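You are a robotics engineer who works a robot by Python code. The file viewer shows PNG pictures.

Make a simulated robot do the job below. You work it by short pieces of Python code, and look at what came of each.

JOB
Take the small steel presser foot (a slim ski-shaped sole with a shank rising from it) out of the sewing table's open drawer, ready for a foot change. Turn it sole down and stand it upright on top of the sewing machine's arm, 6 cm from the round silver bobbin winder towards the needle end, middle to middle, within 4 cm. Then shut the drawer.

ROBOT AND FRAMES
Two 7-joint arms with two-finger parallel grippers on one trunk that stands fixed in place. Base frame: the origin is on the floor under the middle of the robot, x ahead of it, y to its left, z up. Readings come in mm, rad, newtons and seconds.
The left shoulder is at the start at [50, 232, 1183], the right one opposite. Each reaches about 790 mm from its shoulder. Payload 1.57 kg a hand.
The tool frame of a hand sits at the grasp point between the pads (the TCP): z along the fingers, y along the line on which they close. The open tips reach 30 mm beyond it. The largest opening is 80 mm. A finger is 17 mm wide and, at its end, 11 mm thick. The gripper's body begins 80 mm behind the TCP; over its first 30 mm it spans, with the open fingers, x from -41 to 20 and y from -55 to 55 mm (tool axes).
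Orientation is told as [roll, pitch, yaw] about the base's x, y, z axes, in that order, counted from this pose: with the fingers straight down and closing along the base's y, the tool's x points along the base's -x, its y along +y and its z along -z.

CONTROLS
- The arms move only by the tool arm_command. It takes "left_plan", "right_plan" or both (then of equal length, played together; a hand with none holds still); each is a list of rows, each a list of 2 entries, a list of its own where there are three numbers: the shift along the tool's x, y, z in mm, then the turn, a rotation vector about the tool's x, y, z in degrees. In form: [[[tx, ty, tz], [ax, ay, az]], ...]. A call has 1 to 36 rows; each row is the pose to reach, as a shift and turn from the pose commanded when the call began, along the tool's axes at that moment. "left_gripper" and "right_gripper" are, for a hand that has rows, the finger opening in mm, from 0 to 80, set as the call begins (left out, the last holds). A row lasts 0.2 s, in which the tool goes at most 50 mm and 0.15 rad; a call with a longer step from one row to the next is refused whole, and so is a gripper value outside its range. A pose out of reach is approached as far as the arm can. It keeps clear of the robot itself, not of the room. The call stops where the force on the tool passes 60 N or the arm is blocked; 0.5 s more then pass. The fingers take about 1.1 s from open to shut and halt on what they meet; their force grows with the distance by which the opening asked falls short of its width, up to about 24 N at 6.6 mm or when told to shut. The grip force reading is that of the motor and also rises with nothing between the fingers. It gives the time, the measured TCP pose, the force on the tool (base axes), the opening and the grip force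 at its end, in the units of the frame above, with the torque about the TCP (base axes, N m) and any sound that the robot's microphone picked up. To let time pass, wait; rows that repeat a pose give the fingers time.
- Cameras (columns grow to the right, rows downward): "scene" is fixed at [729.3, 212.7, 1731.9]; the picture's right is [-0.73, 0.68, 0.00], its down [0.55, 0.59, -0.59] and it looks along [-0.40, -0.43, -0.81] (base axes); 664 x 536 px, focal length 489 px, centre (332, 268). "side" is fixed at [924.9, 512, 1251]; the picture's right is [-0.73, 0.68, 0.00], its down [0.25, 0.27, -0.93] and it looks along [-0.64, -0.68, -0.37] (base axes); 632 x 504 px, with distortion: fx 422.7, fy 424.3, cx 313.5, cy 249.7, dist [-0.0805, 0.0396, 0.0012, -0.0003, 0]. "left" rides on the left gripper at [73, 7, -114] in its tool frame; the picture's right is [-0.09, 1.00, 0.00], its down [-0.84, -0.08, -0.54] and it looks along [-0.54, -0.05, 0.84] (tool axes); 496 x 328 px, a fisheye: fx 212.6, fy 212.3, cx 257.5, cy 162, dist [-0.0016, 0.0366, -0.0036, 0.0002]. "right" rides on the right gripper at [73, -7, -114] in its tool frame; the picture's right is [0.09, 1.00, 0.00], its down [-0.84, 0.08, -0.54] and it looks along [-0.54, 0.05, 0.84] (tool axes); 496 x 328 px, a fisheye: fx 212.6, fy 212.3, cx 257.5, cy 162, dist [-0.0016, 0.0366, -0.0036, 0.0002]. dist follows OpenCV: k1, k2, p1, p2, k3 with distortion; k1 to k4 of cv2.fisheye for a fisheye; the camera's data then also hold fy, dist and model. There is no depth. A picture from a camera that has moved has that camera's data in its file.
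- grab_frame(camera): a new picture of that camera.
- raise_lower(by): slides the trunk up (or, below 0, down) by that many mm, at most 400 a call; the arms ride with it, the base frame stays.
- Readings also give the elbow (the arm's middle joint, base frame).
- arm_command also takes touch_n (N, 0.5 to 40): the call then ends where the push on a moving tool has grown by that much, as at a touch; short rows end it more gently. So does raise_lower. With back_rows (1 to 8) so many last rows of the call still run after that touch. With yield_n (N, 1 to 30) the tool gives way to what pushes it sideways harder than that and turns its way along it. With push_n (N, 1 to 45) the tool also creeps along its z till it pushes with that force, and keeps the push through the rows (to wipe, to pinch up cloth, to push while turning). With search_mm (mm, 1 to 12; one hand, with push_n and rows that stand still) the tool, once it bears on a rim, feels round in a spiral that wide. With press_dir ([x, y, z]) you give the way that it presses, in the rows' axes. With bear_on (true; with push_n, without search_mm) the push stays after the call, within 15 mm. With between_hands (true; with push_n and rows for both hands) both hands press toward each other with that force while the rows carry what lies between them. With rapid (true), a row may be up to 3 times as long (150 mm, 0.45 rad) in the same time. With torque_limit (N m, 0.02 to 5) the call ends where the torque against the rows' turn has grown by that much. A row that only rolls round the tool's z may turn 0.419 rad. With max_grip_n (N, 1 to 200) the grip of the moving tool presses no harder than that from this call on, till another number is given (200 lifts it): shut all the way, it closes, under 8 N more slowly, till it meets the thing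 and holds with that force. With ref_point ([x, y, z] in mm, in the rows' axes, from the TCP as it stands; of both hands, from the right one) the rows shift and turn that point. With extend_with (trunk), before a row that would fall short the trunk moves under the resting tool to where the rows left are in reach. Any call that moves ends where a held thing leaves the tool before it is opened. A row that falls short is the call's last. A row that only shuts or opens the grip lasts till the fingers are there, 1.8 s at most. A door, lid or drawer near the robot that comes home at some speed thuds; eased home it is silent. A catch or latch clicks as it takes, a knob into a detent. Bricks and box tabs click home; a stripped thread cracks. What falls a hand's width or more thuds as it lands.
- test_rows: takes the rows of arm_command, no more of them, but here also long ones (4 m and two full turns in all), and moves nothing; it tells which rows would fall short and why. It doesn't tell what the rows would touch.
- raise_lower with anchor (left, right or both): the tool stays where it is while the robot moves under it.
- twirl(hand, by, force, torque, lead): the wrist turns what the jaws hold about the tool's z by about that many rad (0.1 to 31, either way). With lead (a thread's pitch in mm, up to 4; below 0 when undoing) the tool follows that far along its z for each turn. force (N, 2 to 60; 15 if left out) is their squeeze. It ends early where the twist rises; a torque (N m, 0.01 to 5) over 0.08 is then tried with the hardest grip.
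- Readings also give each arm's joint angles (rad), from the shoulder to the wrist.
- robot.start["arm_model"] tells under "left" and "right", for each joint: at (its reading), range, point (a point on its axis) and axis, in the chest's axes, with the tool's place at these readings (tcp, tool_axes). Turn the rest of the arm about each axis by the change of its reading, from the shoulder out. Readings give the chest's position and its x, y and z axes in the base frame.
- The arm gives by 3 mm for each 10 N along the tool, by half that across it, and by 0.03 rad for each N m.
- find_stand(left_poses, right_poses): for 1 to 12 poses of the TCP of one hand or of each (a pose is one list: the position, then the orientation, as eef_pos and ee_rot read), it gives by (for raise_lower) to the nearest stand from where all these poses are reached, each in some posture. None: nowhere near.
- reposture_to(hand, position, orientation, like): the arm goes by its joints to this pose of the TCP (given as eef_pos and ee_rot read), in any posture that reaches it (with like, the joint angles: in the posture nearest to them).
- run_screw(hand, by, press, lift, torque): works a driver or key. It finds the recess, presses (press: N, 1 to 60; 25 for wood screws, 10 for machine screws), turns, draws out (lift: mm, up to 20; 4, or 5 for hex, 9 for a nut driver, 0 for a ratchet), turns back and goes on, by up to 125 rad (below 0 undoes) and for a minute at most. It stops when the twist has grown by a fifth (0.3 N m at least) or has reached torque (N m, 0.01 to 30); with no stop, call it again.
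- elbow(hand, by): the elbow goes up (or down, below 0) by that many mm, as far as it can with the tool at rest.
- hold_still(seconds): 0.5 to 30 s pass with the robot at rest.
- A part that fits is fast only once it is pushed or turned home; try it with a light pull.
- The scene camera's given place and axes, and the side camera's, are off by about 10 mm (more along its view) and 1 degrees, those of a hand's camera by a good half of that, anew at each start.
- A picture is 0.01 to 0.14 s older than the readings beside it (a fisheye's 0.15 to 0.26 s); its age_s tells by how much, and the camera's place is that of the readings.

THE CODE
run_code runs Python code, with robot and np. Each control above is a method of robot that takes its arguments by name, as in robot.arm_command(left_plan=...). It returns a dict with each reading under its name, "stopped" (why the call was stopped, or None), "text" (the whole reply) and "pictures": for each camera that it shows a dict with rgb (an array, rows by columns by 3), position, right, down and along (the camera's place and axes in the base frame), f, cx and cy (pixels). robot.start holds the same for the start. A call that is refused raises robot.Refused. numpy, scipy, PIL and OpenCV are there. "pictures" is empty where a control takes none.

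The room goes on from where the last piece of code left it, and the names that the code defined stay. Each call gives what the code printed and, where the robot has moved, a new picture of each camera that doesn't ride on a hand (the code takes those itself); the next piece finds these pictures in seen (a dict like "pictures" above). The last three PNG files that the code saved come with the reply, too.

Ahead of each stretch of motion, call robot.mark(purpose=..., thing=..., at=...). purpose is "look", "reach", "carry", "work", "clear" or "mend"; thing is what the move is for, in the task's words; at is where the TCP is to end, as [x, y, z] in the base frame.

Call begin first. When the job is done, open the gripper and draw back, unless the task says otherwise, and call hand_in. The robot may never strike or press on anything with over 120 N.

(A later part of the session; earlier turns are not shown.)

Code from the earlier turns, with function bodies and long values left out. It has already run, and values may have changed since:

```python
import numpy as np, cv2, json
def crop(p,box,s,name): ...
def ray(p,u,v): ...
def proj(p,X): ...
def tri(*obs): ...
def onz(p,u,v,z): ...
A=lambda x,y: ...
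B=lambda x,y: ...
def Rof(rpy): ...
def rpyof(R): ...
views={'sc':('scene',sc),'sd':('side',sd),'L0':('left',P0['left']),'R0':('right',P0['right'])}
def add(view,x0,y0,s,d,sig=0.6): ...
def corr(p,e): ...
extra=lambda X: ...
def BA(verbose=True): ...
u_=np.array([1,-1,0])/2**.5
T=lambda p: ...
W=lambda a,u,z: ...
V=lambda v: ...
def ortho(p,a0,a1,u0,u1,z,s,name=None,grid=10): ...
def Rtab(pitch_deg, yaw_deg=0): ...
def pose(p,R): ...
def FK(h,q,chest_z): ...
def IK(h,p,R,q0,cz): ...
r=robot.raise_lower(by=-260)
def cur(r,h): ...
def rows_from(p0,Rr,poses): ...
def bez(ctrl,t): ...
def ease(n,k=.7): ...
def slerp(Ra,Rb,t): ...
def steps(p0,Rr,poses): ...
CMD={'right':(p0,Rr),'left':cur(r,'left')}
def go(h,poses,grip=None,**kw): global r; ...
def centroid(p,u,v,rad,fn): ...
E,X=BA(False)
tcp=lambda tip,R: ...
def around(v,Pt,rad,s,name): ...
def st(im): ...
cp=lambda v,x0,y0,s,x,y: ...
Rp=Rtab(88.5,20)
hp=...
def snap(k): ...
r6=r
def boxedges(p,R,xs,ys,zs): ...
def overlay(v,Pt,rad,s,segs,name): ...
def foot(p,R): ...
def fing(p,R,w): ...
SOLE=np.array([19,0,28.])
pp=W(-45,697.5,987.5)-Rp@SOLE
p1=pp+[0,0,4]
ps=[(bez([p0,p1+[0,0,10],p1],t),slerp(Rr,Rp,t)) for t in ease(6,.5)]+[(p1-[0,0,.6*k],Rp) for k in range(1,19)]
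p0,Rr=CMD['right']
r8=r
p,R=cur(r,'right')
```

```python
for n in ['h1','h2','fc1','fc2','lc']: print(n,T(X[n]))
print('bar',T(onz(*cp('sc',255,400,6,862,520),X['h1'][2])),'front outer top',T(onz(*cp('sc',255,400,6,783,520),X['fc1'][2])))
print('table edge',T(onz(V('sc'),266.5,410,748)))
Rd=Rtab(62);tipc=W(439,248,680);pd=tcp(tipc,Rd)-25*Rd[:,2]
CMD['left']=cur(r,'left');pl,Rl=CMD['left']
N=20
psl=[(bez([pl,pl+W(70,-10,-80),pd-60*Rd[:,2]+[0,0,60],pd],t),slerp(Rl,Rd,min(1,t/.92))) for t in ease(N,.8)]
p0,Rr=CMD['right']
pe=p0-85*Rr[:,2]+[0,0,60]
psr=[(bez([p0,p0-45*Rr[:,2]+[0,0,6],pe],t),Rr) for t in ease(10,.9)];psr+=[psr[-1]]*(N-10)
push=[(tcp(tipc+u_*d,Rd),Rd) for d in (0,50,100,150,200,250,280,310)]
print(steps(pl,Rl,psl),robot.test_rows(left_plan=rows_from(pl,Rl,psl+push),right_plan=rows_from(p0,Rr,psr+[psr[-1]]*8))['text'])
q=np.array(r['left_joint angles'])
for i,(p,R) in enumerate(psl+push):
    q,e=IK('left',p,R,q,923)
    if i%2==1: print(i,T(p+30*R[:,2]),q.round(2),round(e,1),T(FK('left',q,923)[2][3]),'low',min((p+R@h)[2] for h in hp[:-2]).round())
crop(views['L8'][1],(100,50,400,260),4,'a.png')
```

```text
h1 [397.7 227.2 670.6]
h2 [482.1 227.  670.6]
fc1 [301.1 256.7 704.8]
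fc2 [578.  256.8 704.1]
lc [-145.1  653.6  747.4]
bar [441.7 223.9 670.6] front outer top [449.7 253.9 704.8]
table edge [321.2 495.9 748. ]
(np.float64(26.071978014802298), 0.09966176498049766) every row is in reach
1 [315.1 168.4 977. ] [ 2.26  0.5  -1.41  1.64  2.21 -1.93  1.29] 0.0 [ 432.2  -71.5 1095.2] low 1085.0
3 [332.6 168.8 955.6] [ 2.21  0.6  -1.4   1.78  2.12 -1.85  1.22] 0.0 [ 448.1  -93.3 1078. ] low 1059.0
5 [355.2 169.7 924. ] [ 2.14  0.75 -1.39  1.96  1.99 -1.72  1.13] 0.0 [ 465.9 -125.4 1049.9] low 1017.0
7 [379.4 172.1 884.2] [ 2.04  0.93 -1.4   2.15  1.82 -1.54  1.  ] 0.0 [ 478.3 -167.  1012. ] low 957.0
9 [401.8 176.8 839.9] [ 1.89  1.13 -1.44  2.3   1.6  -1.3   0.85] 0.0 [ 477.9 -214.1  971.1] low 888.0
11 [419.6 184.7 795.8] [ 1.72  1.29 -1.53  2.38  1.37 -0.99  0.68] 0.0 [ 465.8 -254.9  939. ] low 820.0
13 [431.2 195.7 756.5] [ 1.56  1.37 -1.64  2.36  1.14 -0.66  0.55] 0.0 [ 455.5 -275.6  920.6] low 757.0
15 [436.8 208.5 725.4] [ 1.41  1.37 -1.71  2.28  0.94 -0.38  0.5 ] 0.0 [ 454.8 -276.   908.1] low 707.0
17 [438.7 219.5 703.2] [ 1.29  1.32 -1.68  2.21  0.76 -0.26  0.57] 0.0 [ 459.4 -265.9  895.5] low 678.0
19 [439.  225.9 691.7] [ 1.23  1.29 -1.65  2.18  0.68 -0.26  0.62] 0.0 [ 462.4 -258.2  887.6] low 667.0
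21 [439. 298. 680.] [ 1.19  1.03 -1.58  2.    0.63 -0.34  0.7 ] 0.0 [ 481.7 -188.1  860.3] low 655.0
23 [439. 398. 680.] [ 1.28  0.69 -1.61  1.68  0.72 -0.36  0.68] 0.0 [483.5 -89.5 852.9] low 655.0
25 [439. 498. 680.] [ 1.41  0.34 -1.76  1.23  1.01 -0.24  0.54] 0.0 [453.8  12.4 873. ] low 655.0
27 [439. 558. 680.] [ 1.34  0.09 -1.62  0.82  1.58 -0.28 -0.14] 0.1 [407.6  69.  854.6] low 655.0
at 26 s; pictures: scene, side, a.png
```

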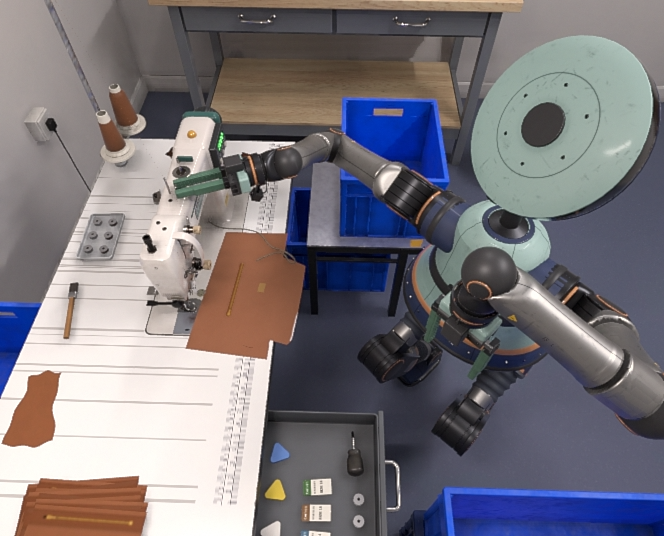

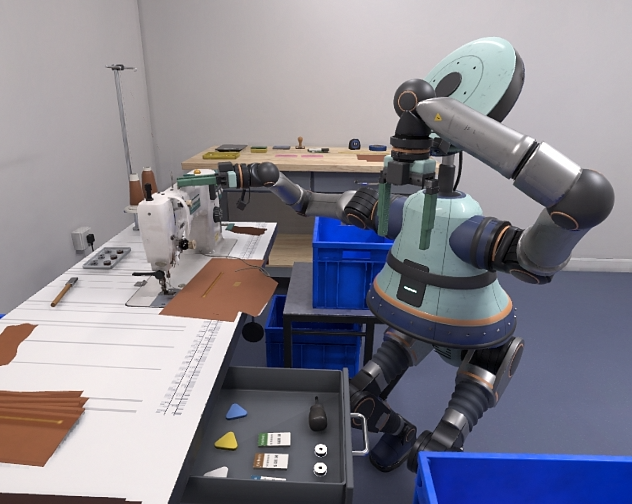

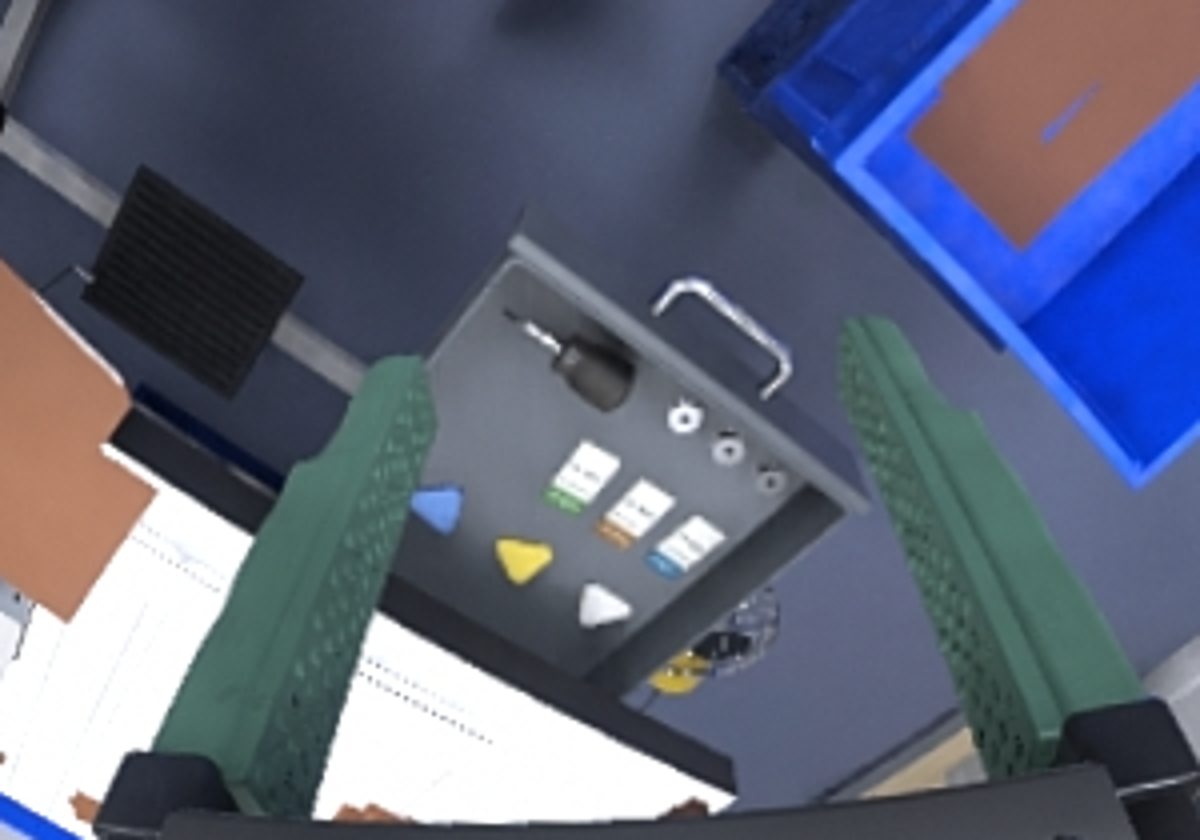

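```python
p0,Rr=CMD['right']
pm=p0-50*Rr[:,2]+[0,0,12]
robot.mark(purpose='clear',thing='presser foot',at=pm.round().tolist())
go('right',[(bez([p0,p0-25*Rr[:,2]+[0,0,2],pm],t),Rr) for t in ease(6,.9)])
snap(9);r9=r
F=W(-45,697,1000)
crop(views['R9'][1],(200,60,320,160),9,'a.png')
around('sc9',F,28,16,'b.png');around('sd9',F,25,18,'c.png')
```

```text
time: 27.9
left_eef_pos: [335.1, 97.2, 1017.5]
left_ee_rot: [-0.002, 0.0, 0.001]
left_force: [-0.2, 0.2, -0.4]
left_ft_torque: [-0.05, -0.01, -0.02]
left_gripper_width: 80.3
left_gripper_force: 0.0
left_joint angles: [2.278, 0.447, -1.417, 1.571, 2.262, -1.976, 1.325]
left_elbow: [256.0, 341.3, 1101.7]
right_eef_pos: [389.9, -492.6, 1021.4]
right_ee_rot: [-0.169, -1.544, -0.265]
right_force: [0.5, -0.5, 0.4]
right_ft_torque: [0.01, 0.0, 0.03]
right_gripper_width: 19.0
right_gripper_force: 0.0
right_joint angles: [2.47, 1.925, -1.796, 2.382, -2.482, 1.157, -2.295]
right_elbow: [0.5, -514.8, 852.3]
right joints allow a turn about the tool's z of: [5.411, -0.698]
trunk travel left (down, up): [-91.0, 352.0]
chest position: [-0.9, -0.7, 922.5]
chest axes: [[1.0, 0.0, 0.0], [0.0, 1.0, 0.0], [0.0, 0.0, 1.0]]
TCP tab [ -72.6  624.  1021.4] tip [ -62.3  652.2 1020.6] err [-1.1 -0.7 -0.5] [0.17 0.2  0.34]
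sc9 origin 148 163
sd9 origin 153 159
at 28 s; pictures: scene, side, a.png, b.png, c.png
```

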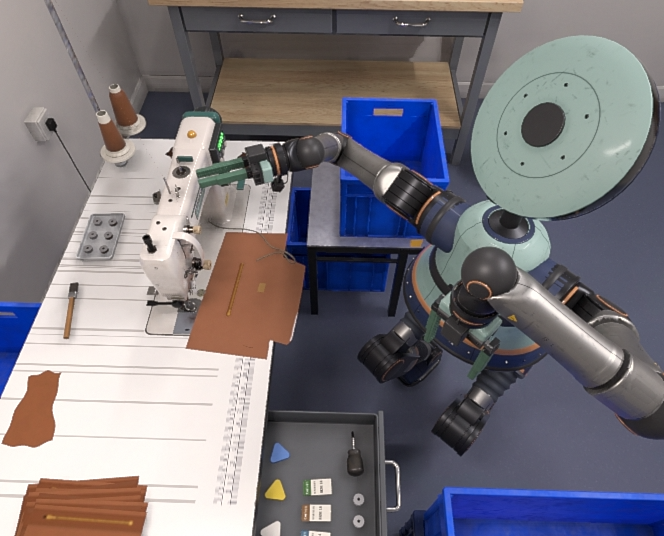

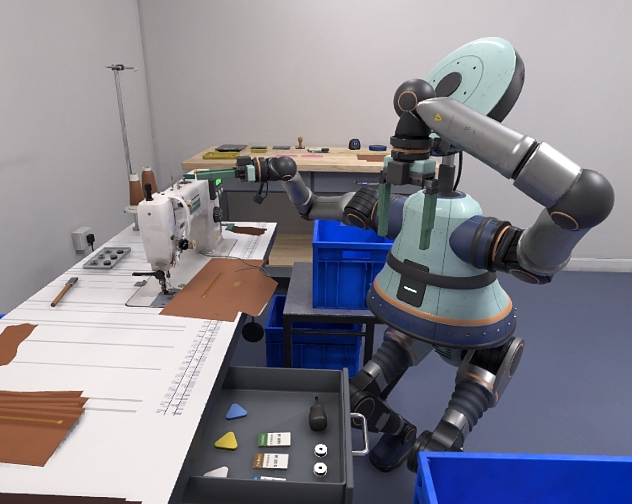

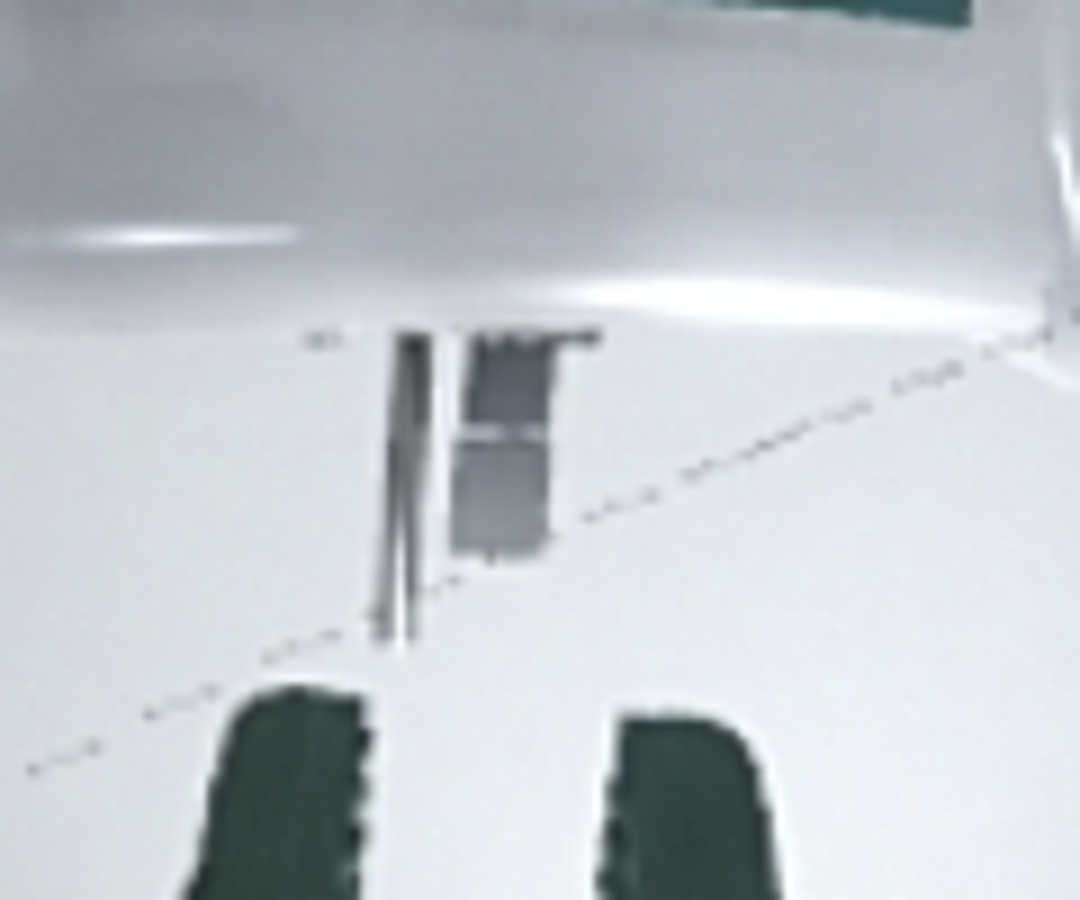

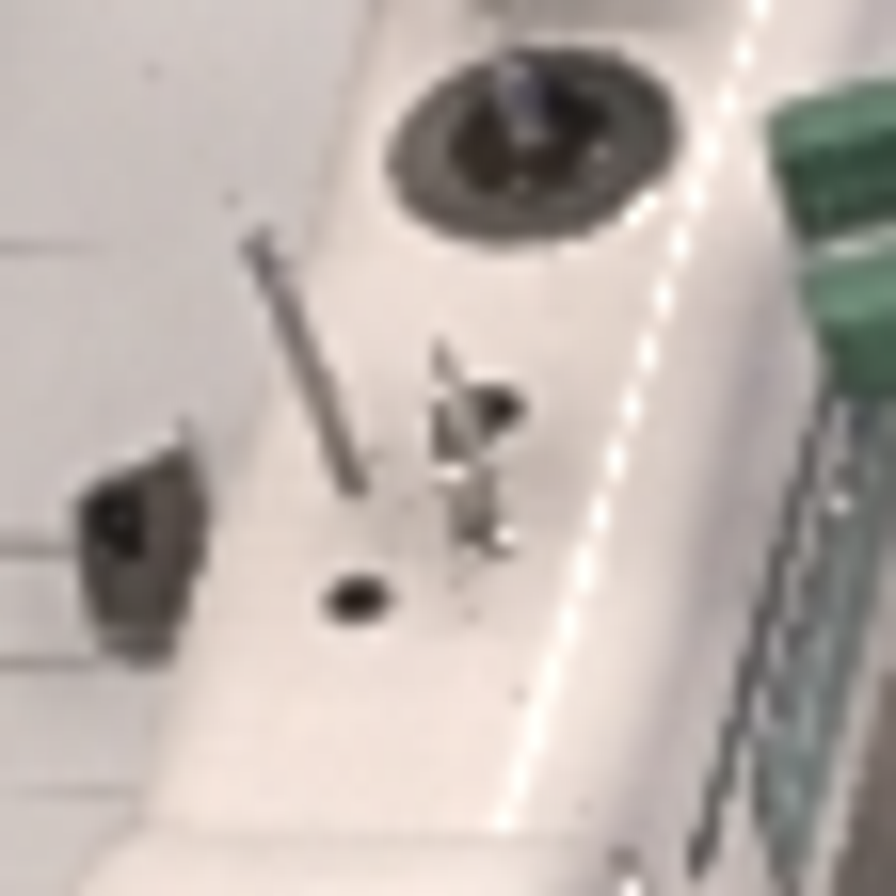

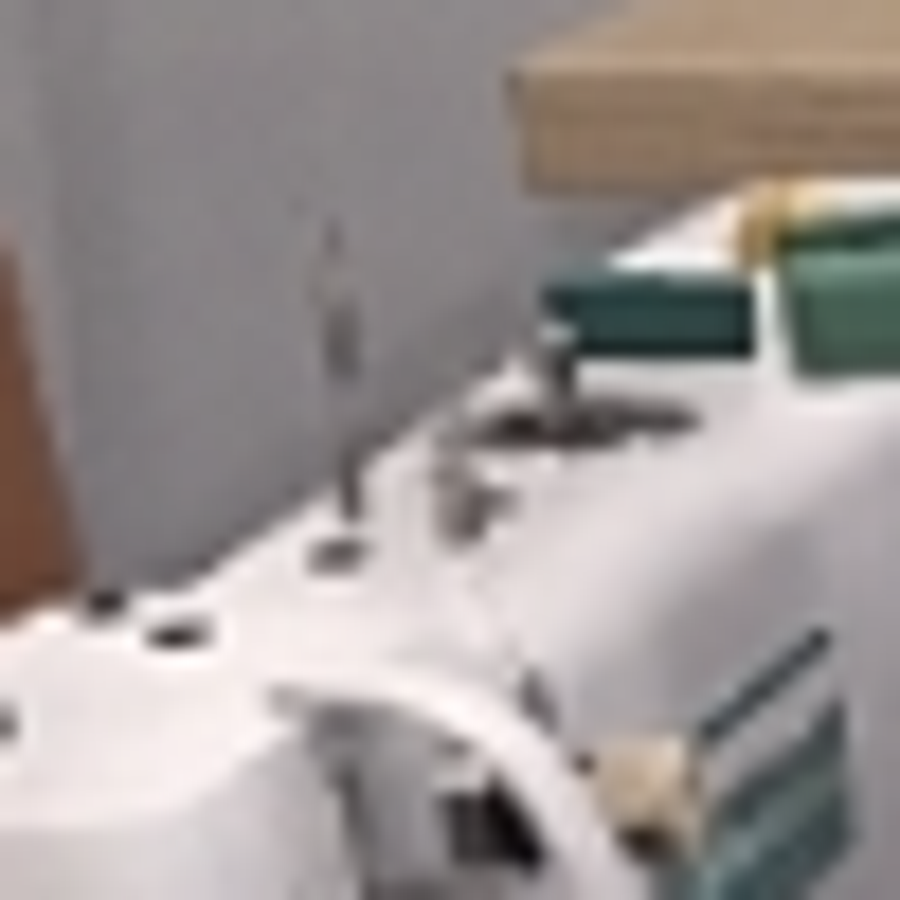

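```python
p0,Rr=CMD['right']
pe=p0-40*Rr[:,2]+[0,0,100]
psr=[(bez([p0,p0-20*Rr[:,2]+[0,0,30],pe],t),Rr) for t in ease(10,.9)];psr+=[psr[-1]]*(N-10)
t=robot.test_rows(left_plan=rows_from(pl,Rl,psl),right_plan=rows_from(p0,Rr,psr))['text'];print(t)
if t.startswith('every row'):
    robot.mark(purpose='reach',thing='drawer front',at=pd.round().tolist())
    r=robot.arm_command(left_plan=rows_from(pl,Rl,psl),right_plan=rows_from(p0,Rr,psr),left_gripper=20,right_gripper=80)
    print(r['text']);CMD['right']=cur(r,'right');CMD['left']=cur(r,'left')
    p,R=cur(r,'left');print(T(p+30*R[:,2]))
    snap(10);r10=r
    crop(views['L10'][1],(0,0,496,328),2,'a.png')
    around('R10',F,50,10,'b.png');around('sd10',p,70,7,'c.png')
```

```text
every row is in reach
time: 32.2
left_eef_pos: [450.7, 169.9, 704.8]
left_ee_rot: [-0.001, -1.079, -0.787]
left_force: [0.3, -0.7, -0.2]
left_ft_torque: [0.0, 0.0, -0.01]
left_gripper_width: 19.3
left_gripper_force: 0.1
left_joint angles: [1.243, 1.29, -1.663, 2.183, 0.7, -0.26, 0.613]
left_elbow: [146.6, 511.8, 885.8]
right_eef_pos: [355.1, -477.9, 1122.9]
right_ee_rot: [-0.115, -1.544, -0.318]
right_force: [0.1, -0.2, 0.5]
right_ft_torque: [0.01, -0.03, -0.02]
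right_gripper_width: 80.0
right_gripper_force: 0.0
right_joint angles: [2.615, 1.686, -1.55, 2.264, -2.192, 1.45, -2.409]
right_elbow: [43.7, -526.1, 912.9]
left joints allow a turn about the tool's z of: [5.061, -3.665]
right joints allow a turn about the tool's z of: [5.411, -0.524]
trunk travel left (down, up): [-91.0, 352.0]
chest position: [-0.9, -0.7, 922.7]
chest axes: [[1.0, 0.0, -0.0001], [0.0, 1.0, -0.0001], [0.0001, 0.0001, 1.0]]
[438.8 225.  690.6]
R10 origin 215 -49
sd10 origin 311 348
at 32 s; pictures: scene, side, a.png, b.png, c.png
```

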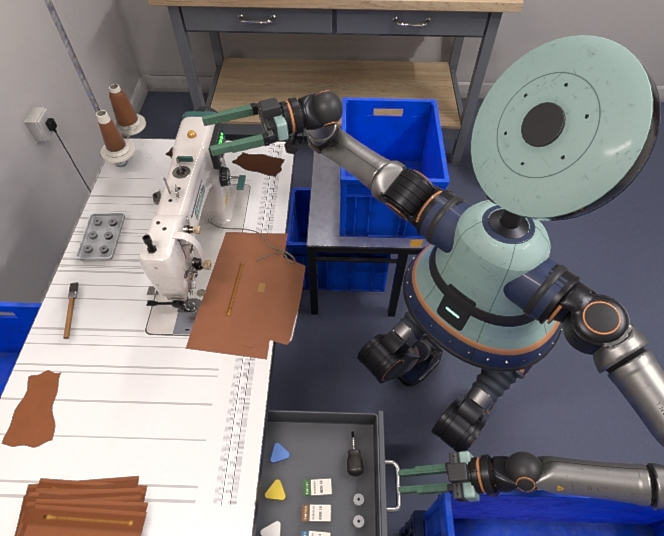

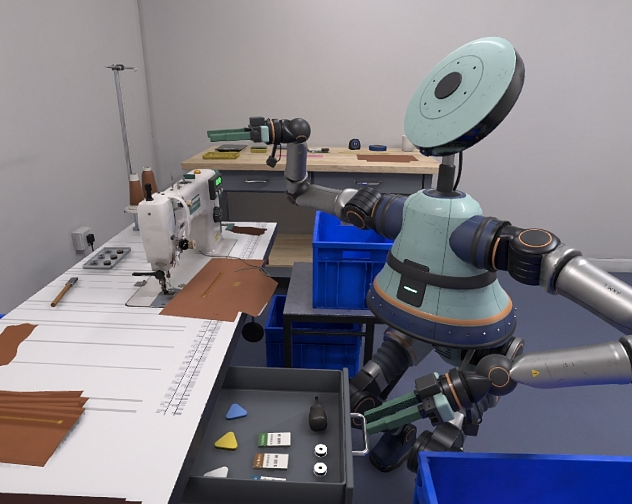

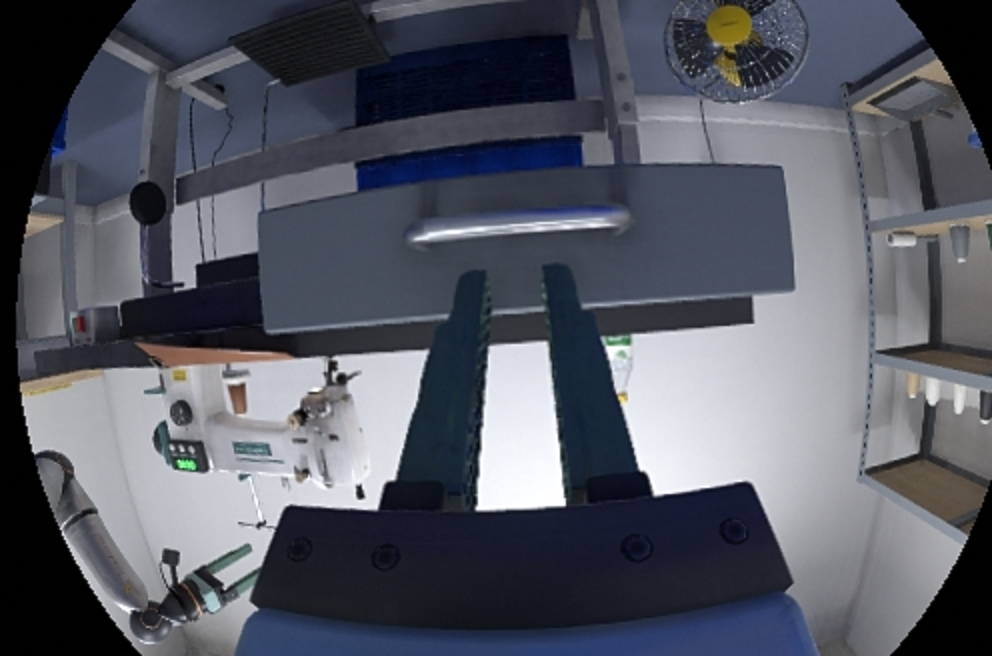

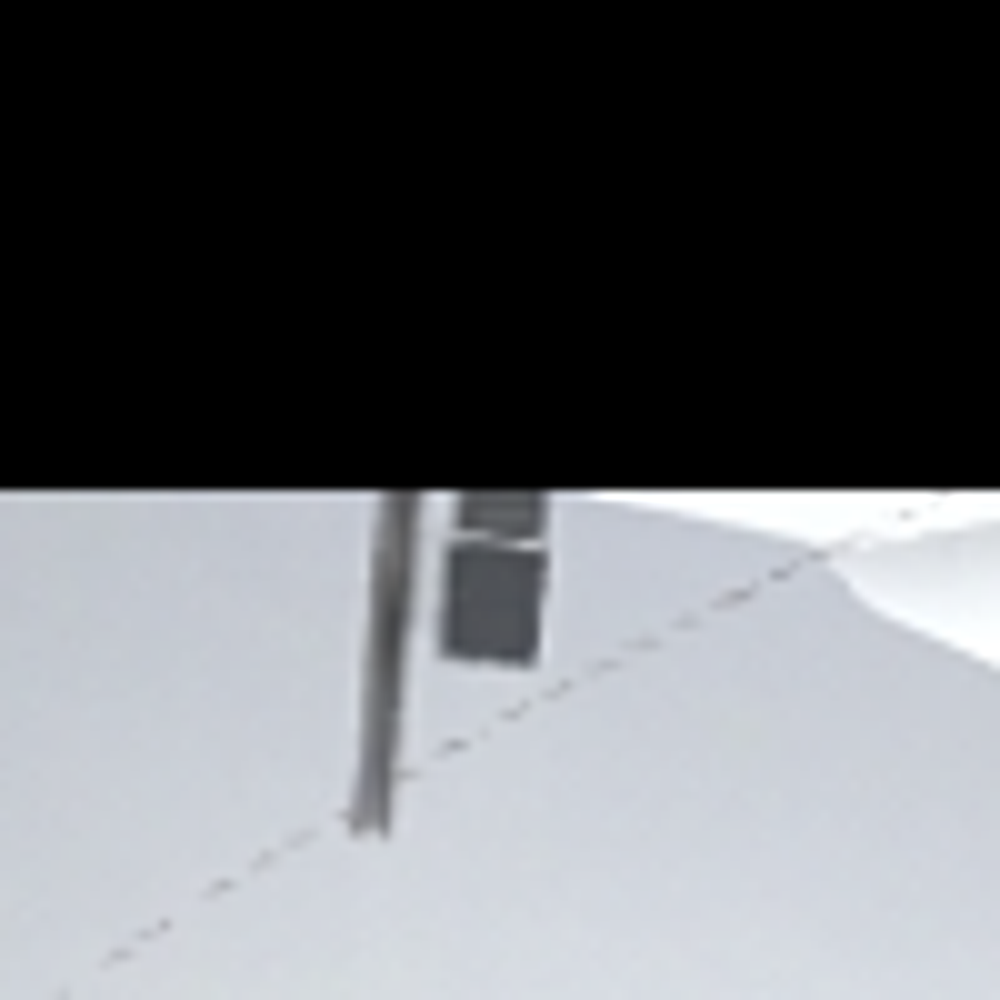

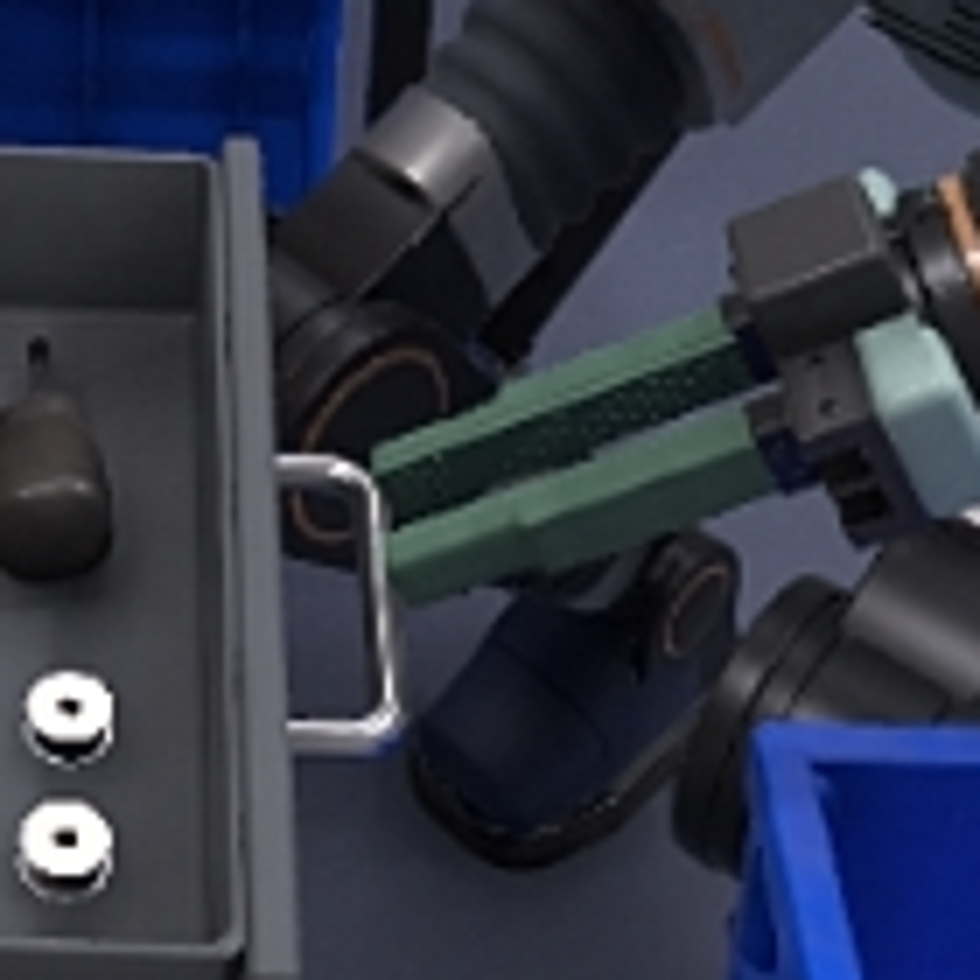

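```python
def onu(p,x,y,uu):
    o,d=ray(p,x,y);return T(o+d*(uu-o@u_)/(d@u_))
print('bar',onu(*cp('L10',0,0,2,516,222),224),'front top',onu(*cp('L10',0,0,2,520,310),253),'front bottom',onu(*cp('L10',0,0,2,515,171),253),'table top',onu(*cp('L10',0,0,2,520,342),495))
tip0=CMD['left'][0]+30*CMD['left'][1][:,2]
tips=[bez([tip0,W(439,238,681),W(439,250,681)],t) for t in (.2,.45,.7,.87,1)]+[W(439,250+212*t,681) for t in ease(21,.6)]
robot.mark(purpose='work',thing='drawer, pushing it shut',at=tcp(W(439,510,681),Rd).round().tolist())
go('left',[(tcp(t,Rd),Rd) for t in tips])
snap(11);r11=r
crop(views['L11'][1],(0,0,496,328),2,'a.png')
around('sd11',cur(r,'left')[0],80,6,'b.png')
```

```text
bar [441.4 224.  667.1] front top [439.1 253.  702. ] front bottom [442.2 253.  638.2] table top [427.6 495.  744.8]
time: 37.9
left_eef_pos: [618.7, 2.2, 695.1]
left_ee_rot: [0.0, -1.084, -0.783]
left_force: [-0.7, 1.1, 0.0]
left_ft_torque: [0.01, -0.01, -0.04]
left_gripper_width: 19.3
left_gripper_force: 0.0
left_joint angles: [1.377, 0.476, -1.716, 1.415, 0.813, -0.29, 0.688]
left_elbow: [316.9, 347.7, 867.7]
right_eef_pos: [354.8, -477.8, 1123.1]
right_ee_rot: [-0.114, -1.542, -0.319]
right_force: [-0.3, -1.2, -0.9]
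right_ft_torque: [0.01, 0.01, 0.02]
right_gripper_width: 80.0
right_gripper_force: 0.1
right_joint angles: [2.615, 1.688, -1.55, 2.265, -2.192, 1.45, -2.407]
right_elbow: [42.1, -526.5, 909.6]
left joints allow a turn about the tool's z of: [6.109, -3.491]
trunk travel left (down, up): [-91.0, 352.0]
chest position: [-1.0, -0.7, 923.2]
chest axes: [[1.0, 0.0, 0.0001], [0.0, 1.0, -0.0001], [-0.0001, 0.0001, 1.0]]
TCP tab [439.  435.9 695.1] tip [439.1 462.4 681.1] err [ 0.3 -0.3  0. ] [-0.08 -0.08  0.14]
sd11 origin 168 337
at 38 s; pictures: scene, side, a.png, b.png
```

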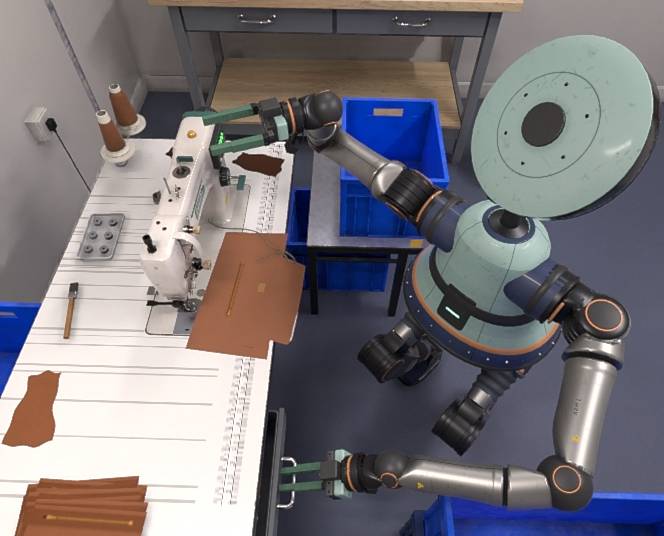

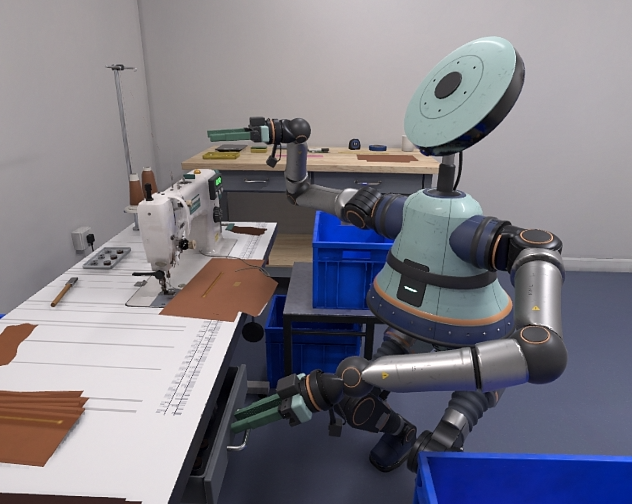

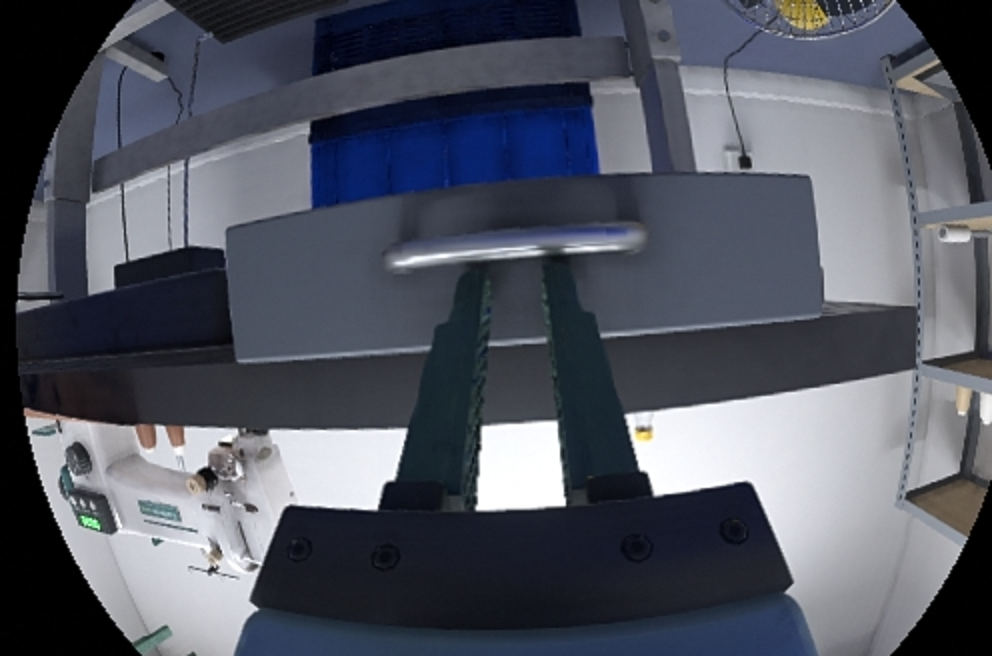

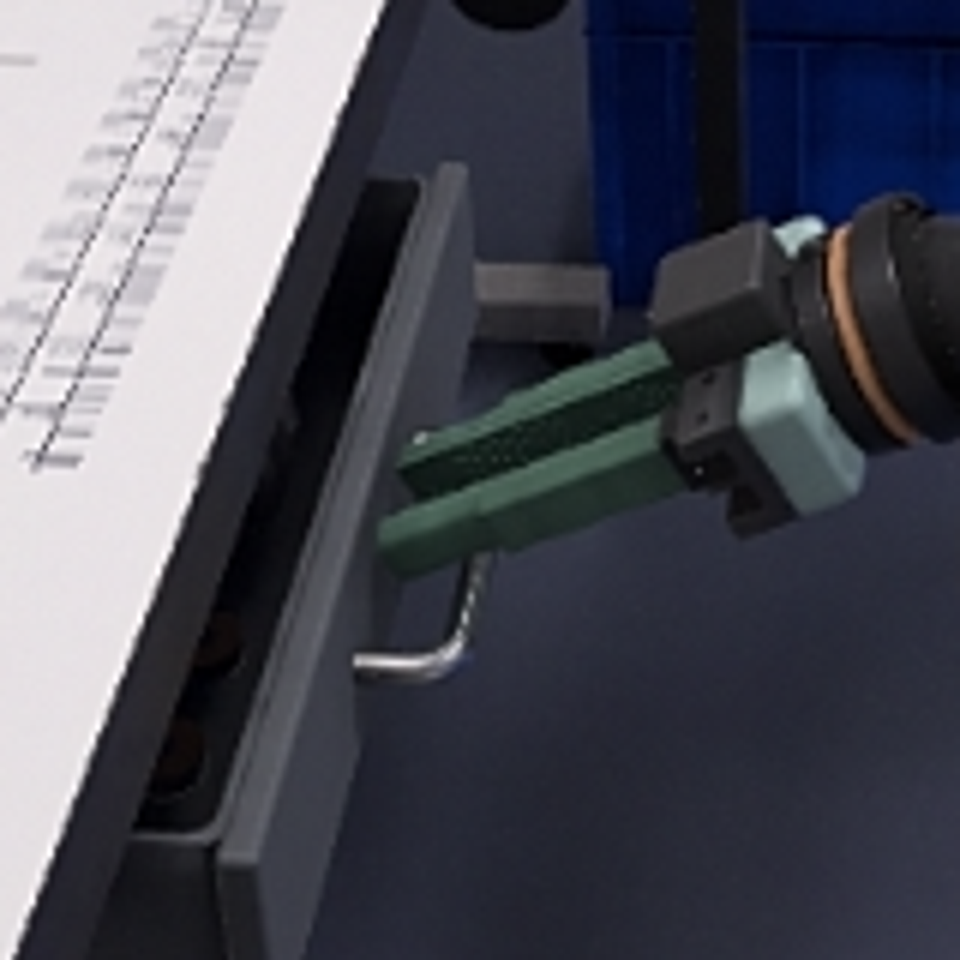

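```python
Rd2=Rtab(68)
ps=[]
for k in range(1,23):
    s=min(1,k/9);R=slerp(Rd,Rd2,s);ps.append((tcp(W(439,462+3.5*k,681-3*s),R),R))
robot.mark(purpose='work',thing='drawer, easing it shut',at=tcp(W(439,510,678),Rd2).round().tolist())
go('left',ps,touch_n=12)
snap(12);r12=r
crop(views['L12'][1],(0,0,496,328),2,'a.png')
around('sd12',cur(r,'left')[0],80,6,'b.png')
around('R12',F+[0,0,30],35,12,'c.png')
```

```text
time: 41.7
left_eef_pos: [651.4, -29.8, 691.7]
left_ee_rot: [0.01, -1.19, -0.796]
left_force: [-0.6, 0.8, 0.3]
left_ft_torque: [-0.01, 0.01, 0.02]
left_gripper_width: 19.3
left_gripper_force: 0.0
left_joint angles: [1.306, 0.323, -1.667, 1.171, 0.754, -0.152, 0.677]
left_elbow: [325.7, 309.9, 847.0]
right_eef_pos: [354.8, -477.8, 1123.2]
right_ee_rot: [-0.119, -1.541, -0.317]
right_force: [-0.5, 0.6, -0.3]
right_ft_torque: [-0.04, 0.0, 0.01]
right_gripper_width: 80.0
right_gripper_force: 0.1
right_joint angles: [2.613, 1.688, -1.55, 2.265, -2.192, 1.45, -2.409]
right_elbow: [41.9, -524.3, 911.1]
left joints allow a turn about the tool's z of: [6.283, -3.491]
trunk travel left (down, up): [-91.0, 351.0]
chest position: [-0.9, -0.7, 923.2]
chest axes: [[1.0, 0.0, 0.0], [0.0, 1.0, -0.0001], [0.0, 0.0001, 1.0]]
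heard: thud
stopped in row 16 (left hand): the force on the tool changed by as much as was asked; the commanded pose now lies on the row's line, as far along as the tool got
TCP tab [439.5 481.7 691.7] tip [439.5 509.5 680.6] err [-20.5  21.2   2.5] [ 0.02 -0.28 -0.08]
sd12 origin 142 337
R12 origin 228 -6
at 42 s; pictures: scene, side, a.png, b.png, c.png
```

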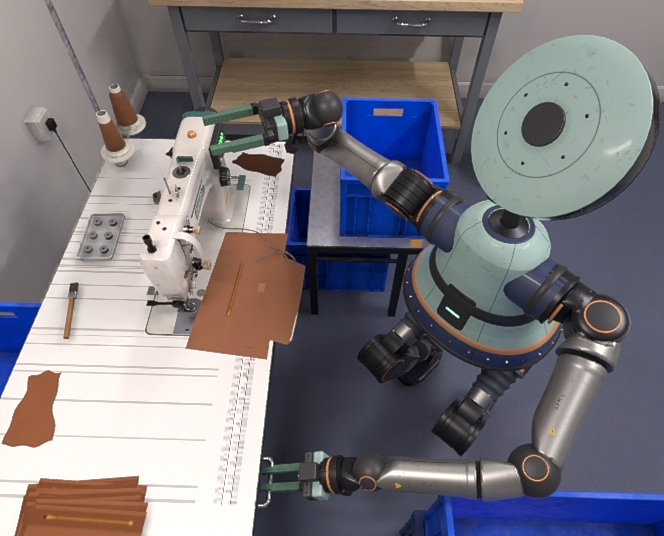

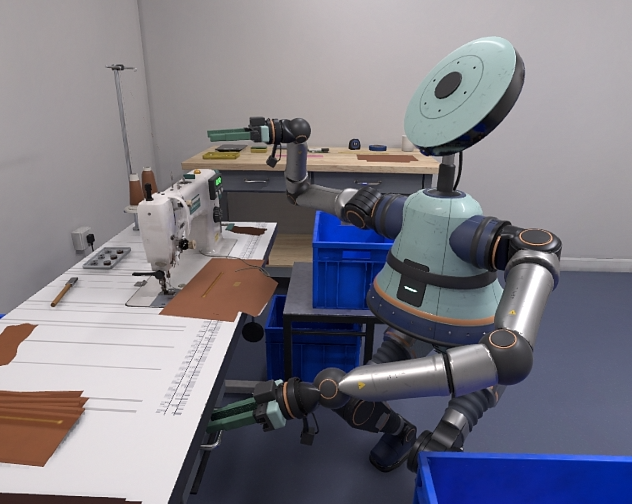

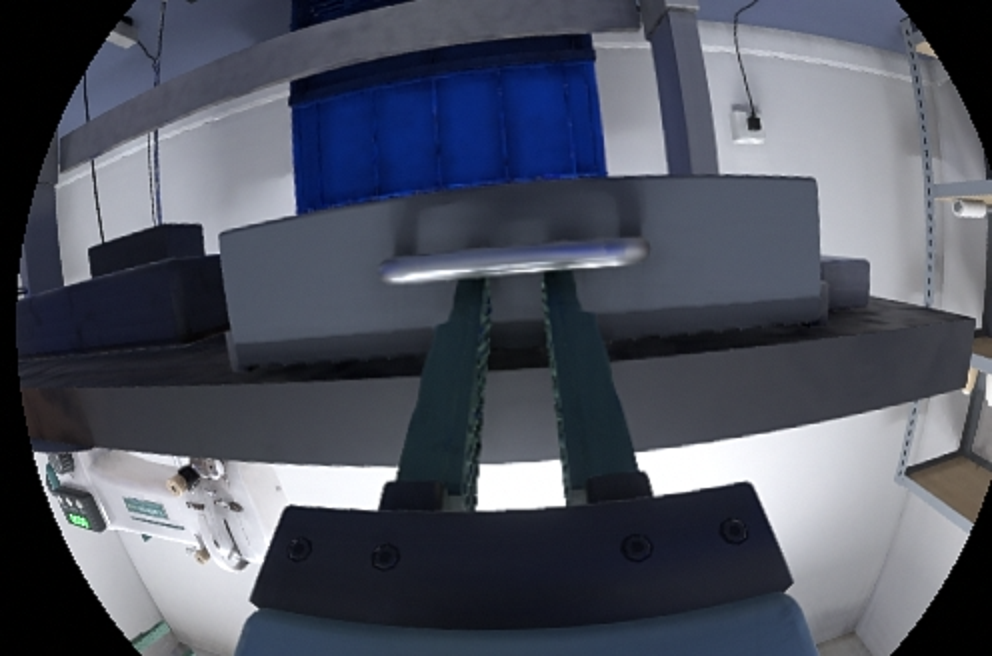

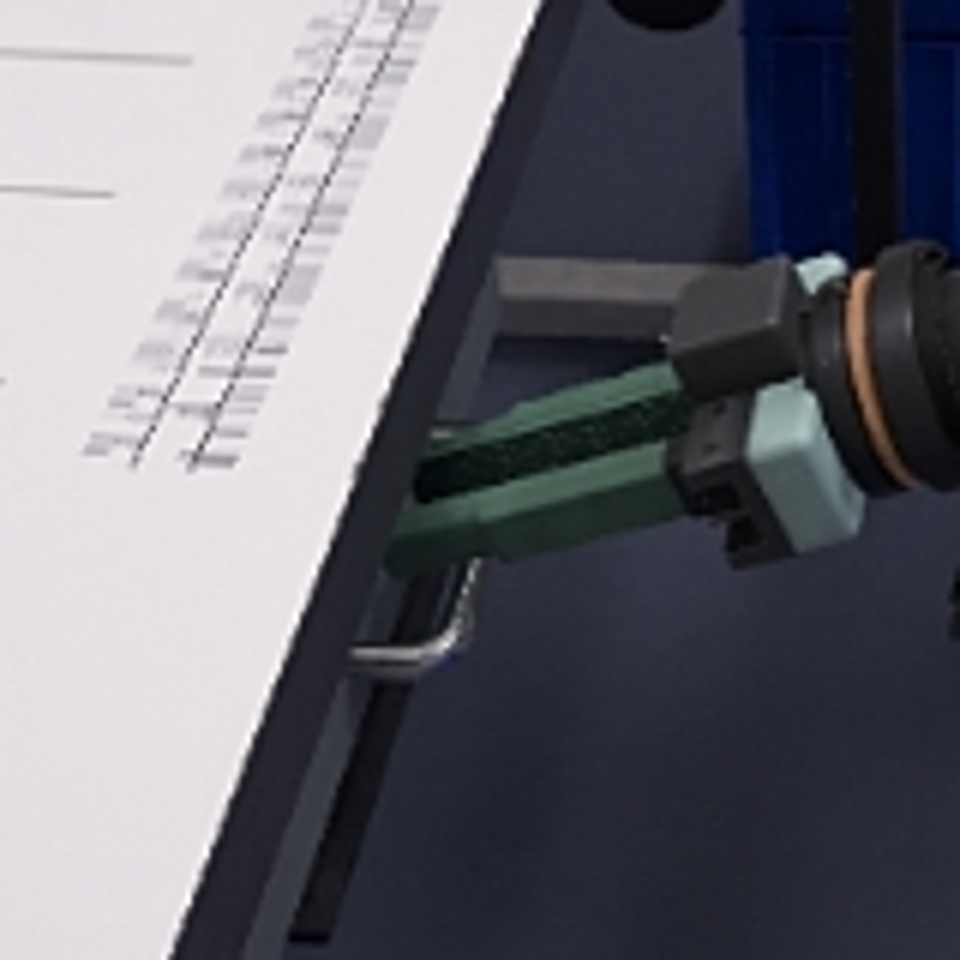

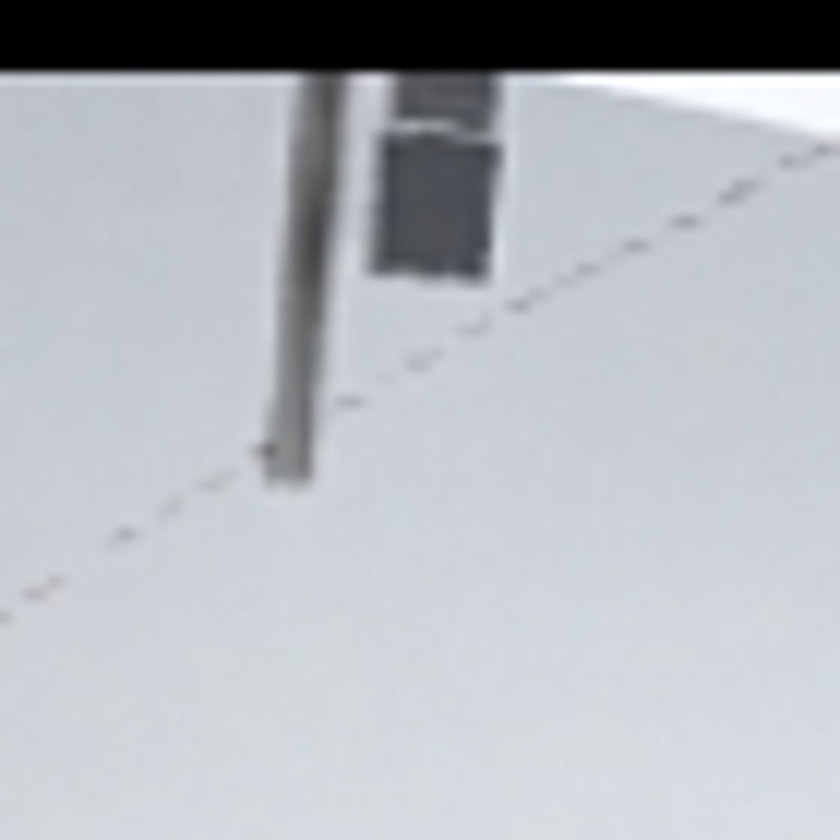

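```python
p0,Rl=CMD['left']
pe=p0-130*Rl[:,2]+[0,0,25]
robot.mark(purpose='clear',thing='drawer',at=pe.round().tolist())
go('left',[(bez([p0,p0-70*Rl[:,2],pe],t),Rl) for t in ease(9,.85)],grip=44)
snap(13)
crop(views['L13'][1],(0,0,496,328),2,'a.png')
p,R=cur(r8,'right')
overlay('sc13',F,28,16,[((0,0,255),foot(p,R))],'b.png');around('R13',F+[0,0,30],35,12,'c.png')
top,e=tri(cp('R9',200,60,9,498,553),cp('R13',228,-6,12,430,277));print('shank top',T(top),e)
mid=p+R@[6,-6.5,28];print('foot middle',T(mid),'from winder',T(mid-X['wind']))
print('handle',T(tri(cp('L12',0,0,2,515,262),(V('sc12'),269,482))[0]))
```

```text
time: 43.8
left_eef_pos: [567.2, 53.9, 764.5]
left_ee_rot: [0.01, -1.191, -0.794]
left_force: [-0.1, -0.4, 0.3]
left_ft_torque: [0.01, -0.03, 0.01]
left_gripper_width: 43.5
left_gripper_force: 0.1
left_joint angles: [1.326, 0.78, -1.525, 1.81, 0.716, -0.384, 0.712]
left_elbow: [266.0, 425.4, 867.2]
right_eef_pos: [354.8, -477.9, 1123.1]
right_ee_rot: [-0.11, -1.543, -0.325]
right_force: [-0.4, 0.7, 0.6]
right_ft_torque: [-0.02, 0.01, 0.02]
right_gripper_width: 80.0
right_gripper_force: 0.0
right_joint angles: [2.613, 1.688, -1.55, 2.265, -2.192, 1.45, -2.409]
right_elbow: [41.7, -528.2, 911.6]
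left joints allow a turn about the tool's z of: [5.76, -3.491]
trunk travel left (down, up): [-91.0, 351.0]
chest position: [-1.0, -0.7, 923.2]
chest axes: [[1.0, 0.0, 0.0001], [0.0, 1.0, 0.0], [-0.0001, 0.0, 1.0]]
TCP tab [439.2 363.  764.5] tip [439.2 390.8 753.4] err [ 1.2 -1.6 -0.5] [-0.04 -0.04  0.11]
sc13 [148 163]
R13 origin 228 -6
shank top [ -45.3  697.6 1017.3] [0.0, 0.0]
foot middle [ -50.3  700.6 1001.2] from winder [63.5 -4.  13.5]
handle [442.2 485.7 669.3]
at 44 s; pictures: scene, side, a.png, b.png, c.png
```

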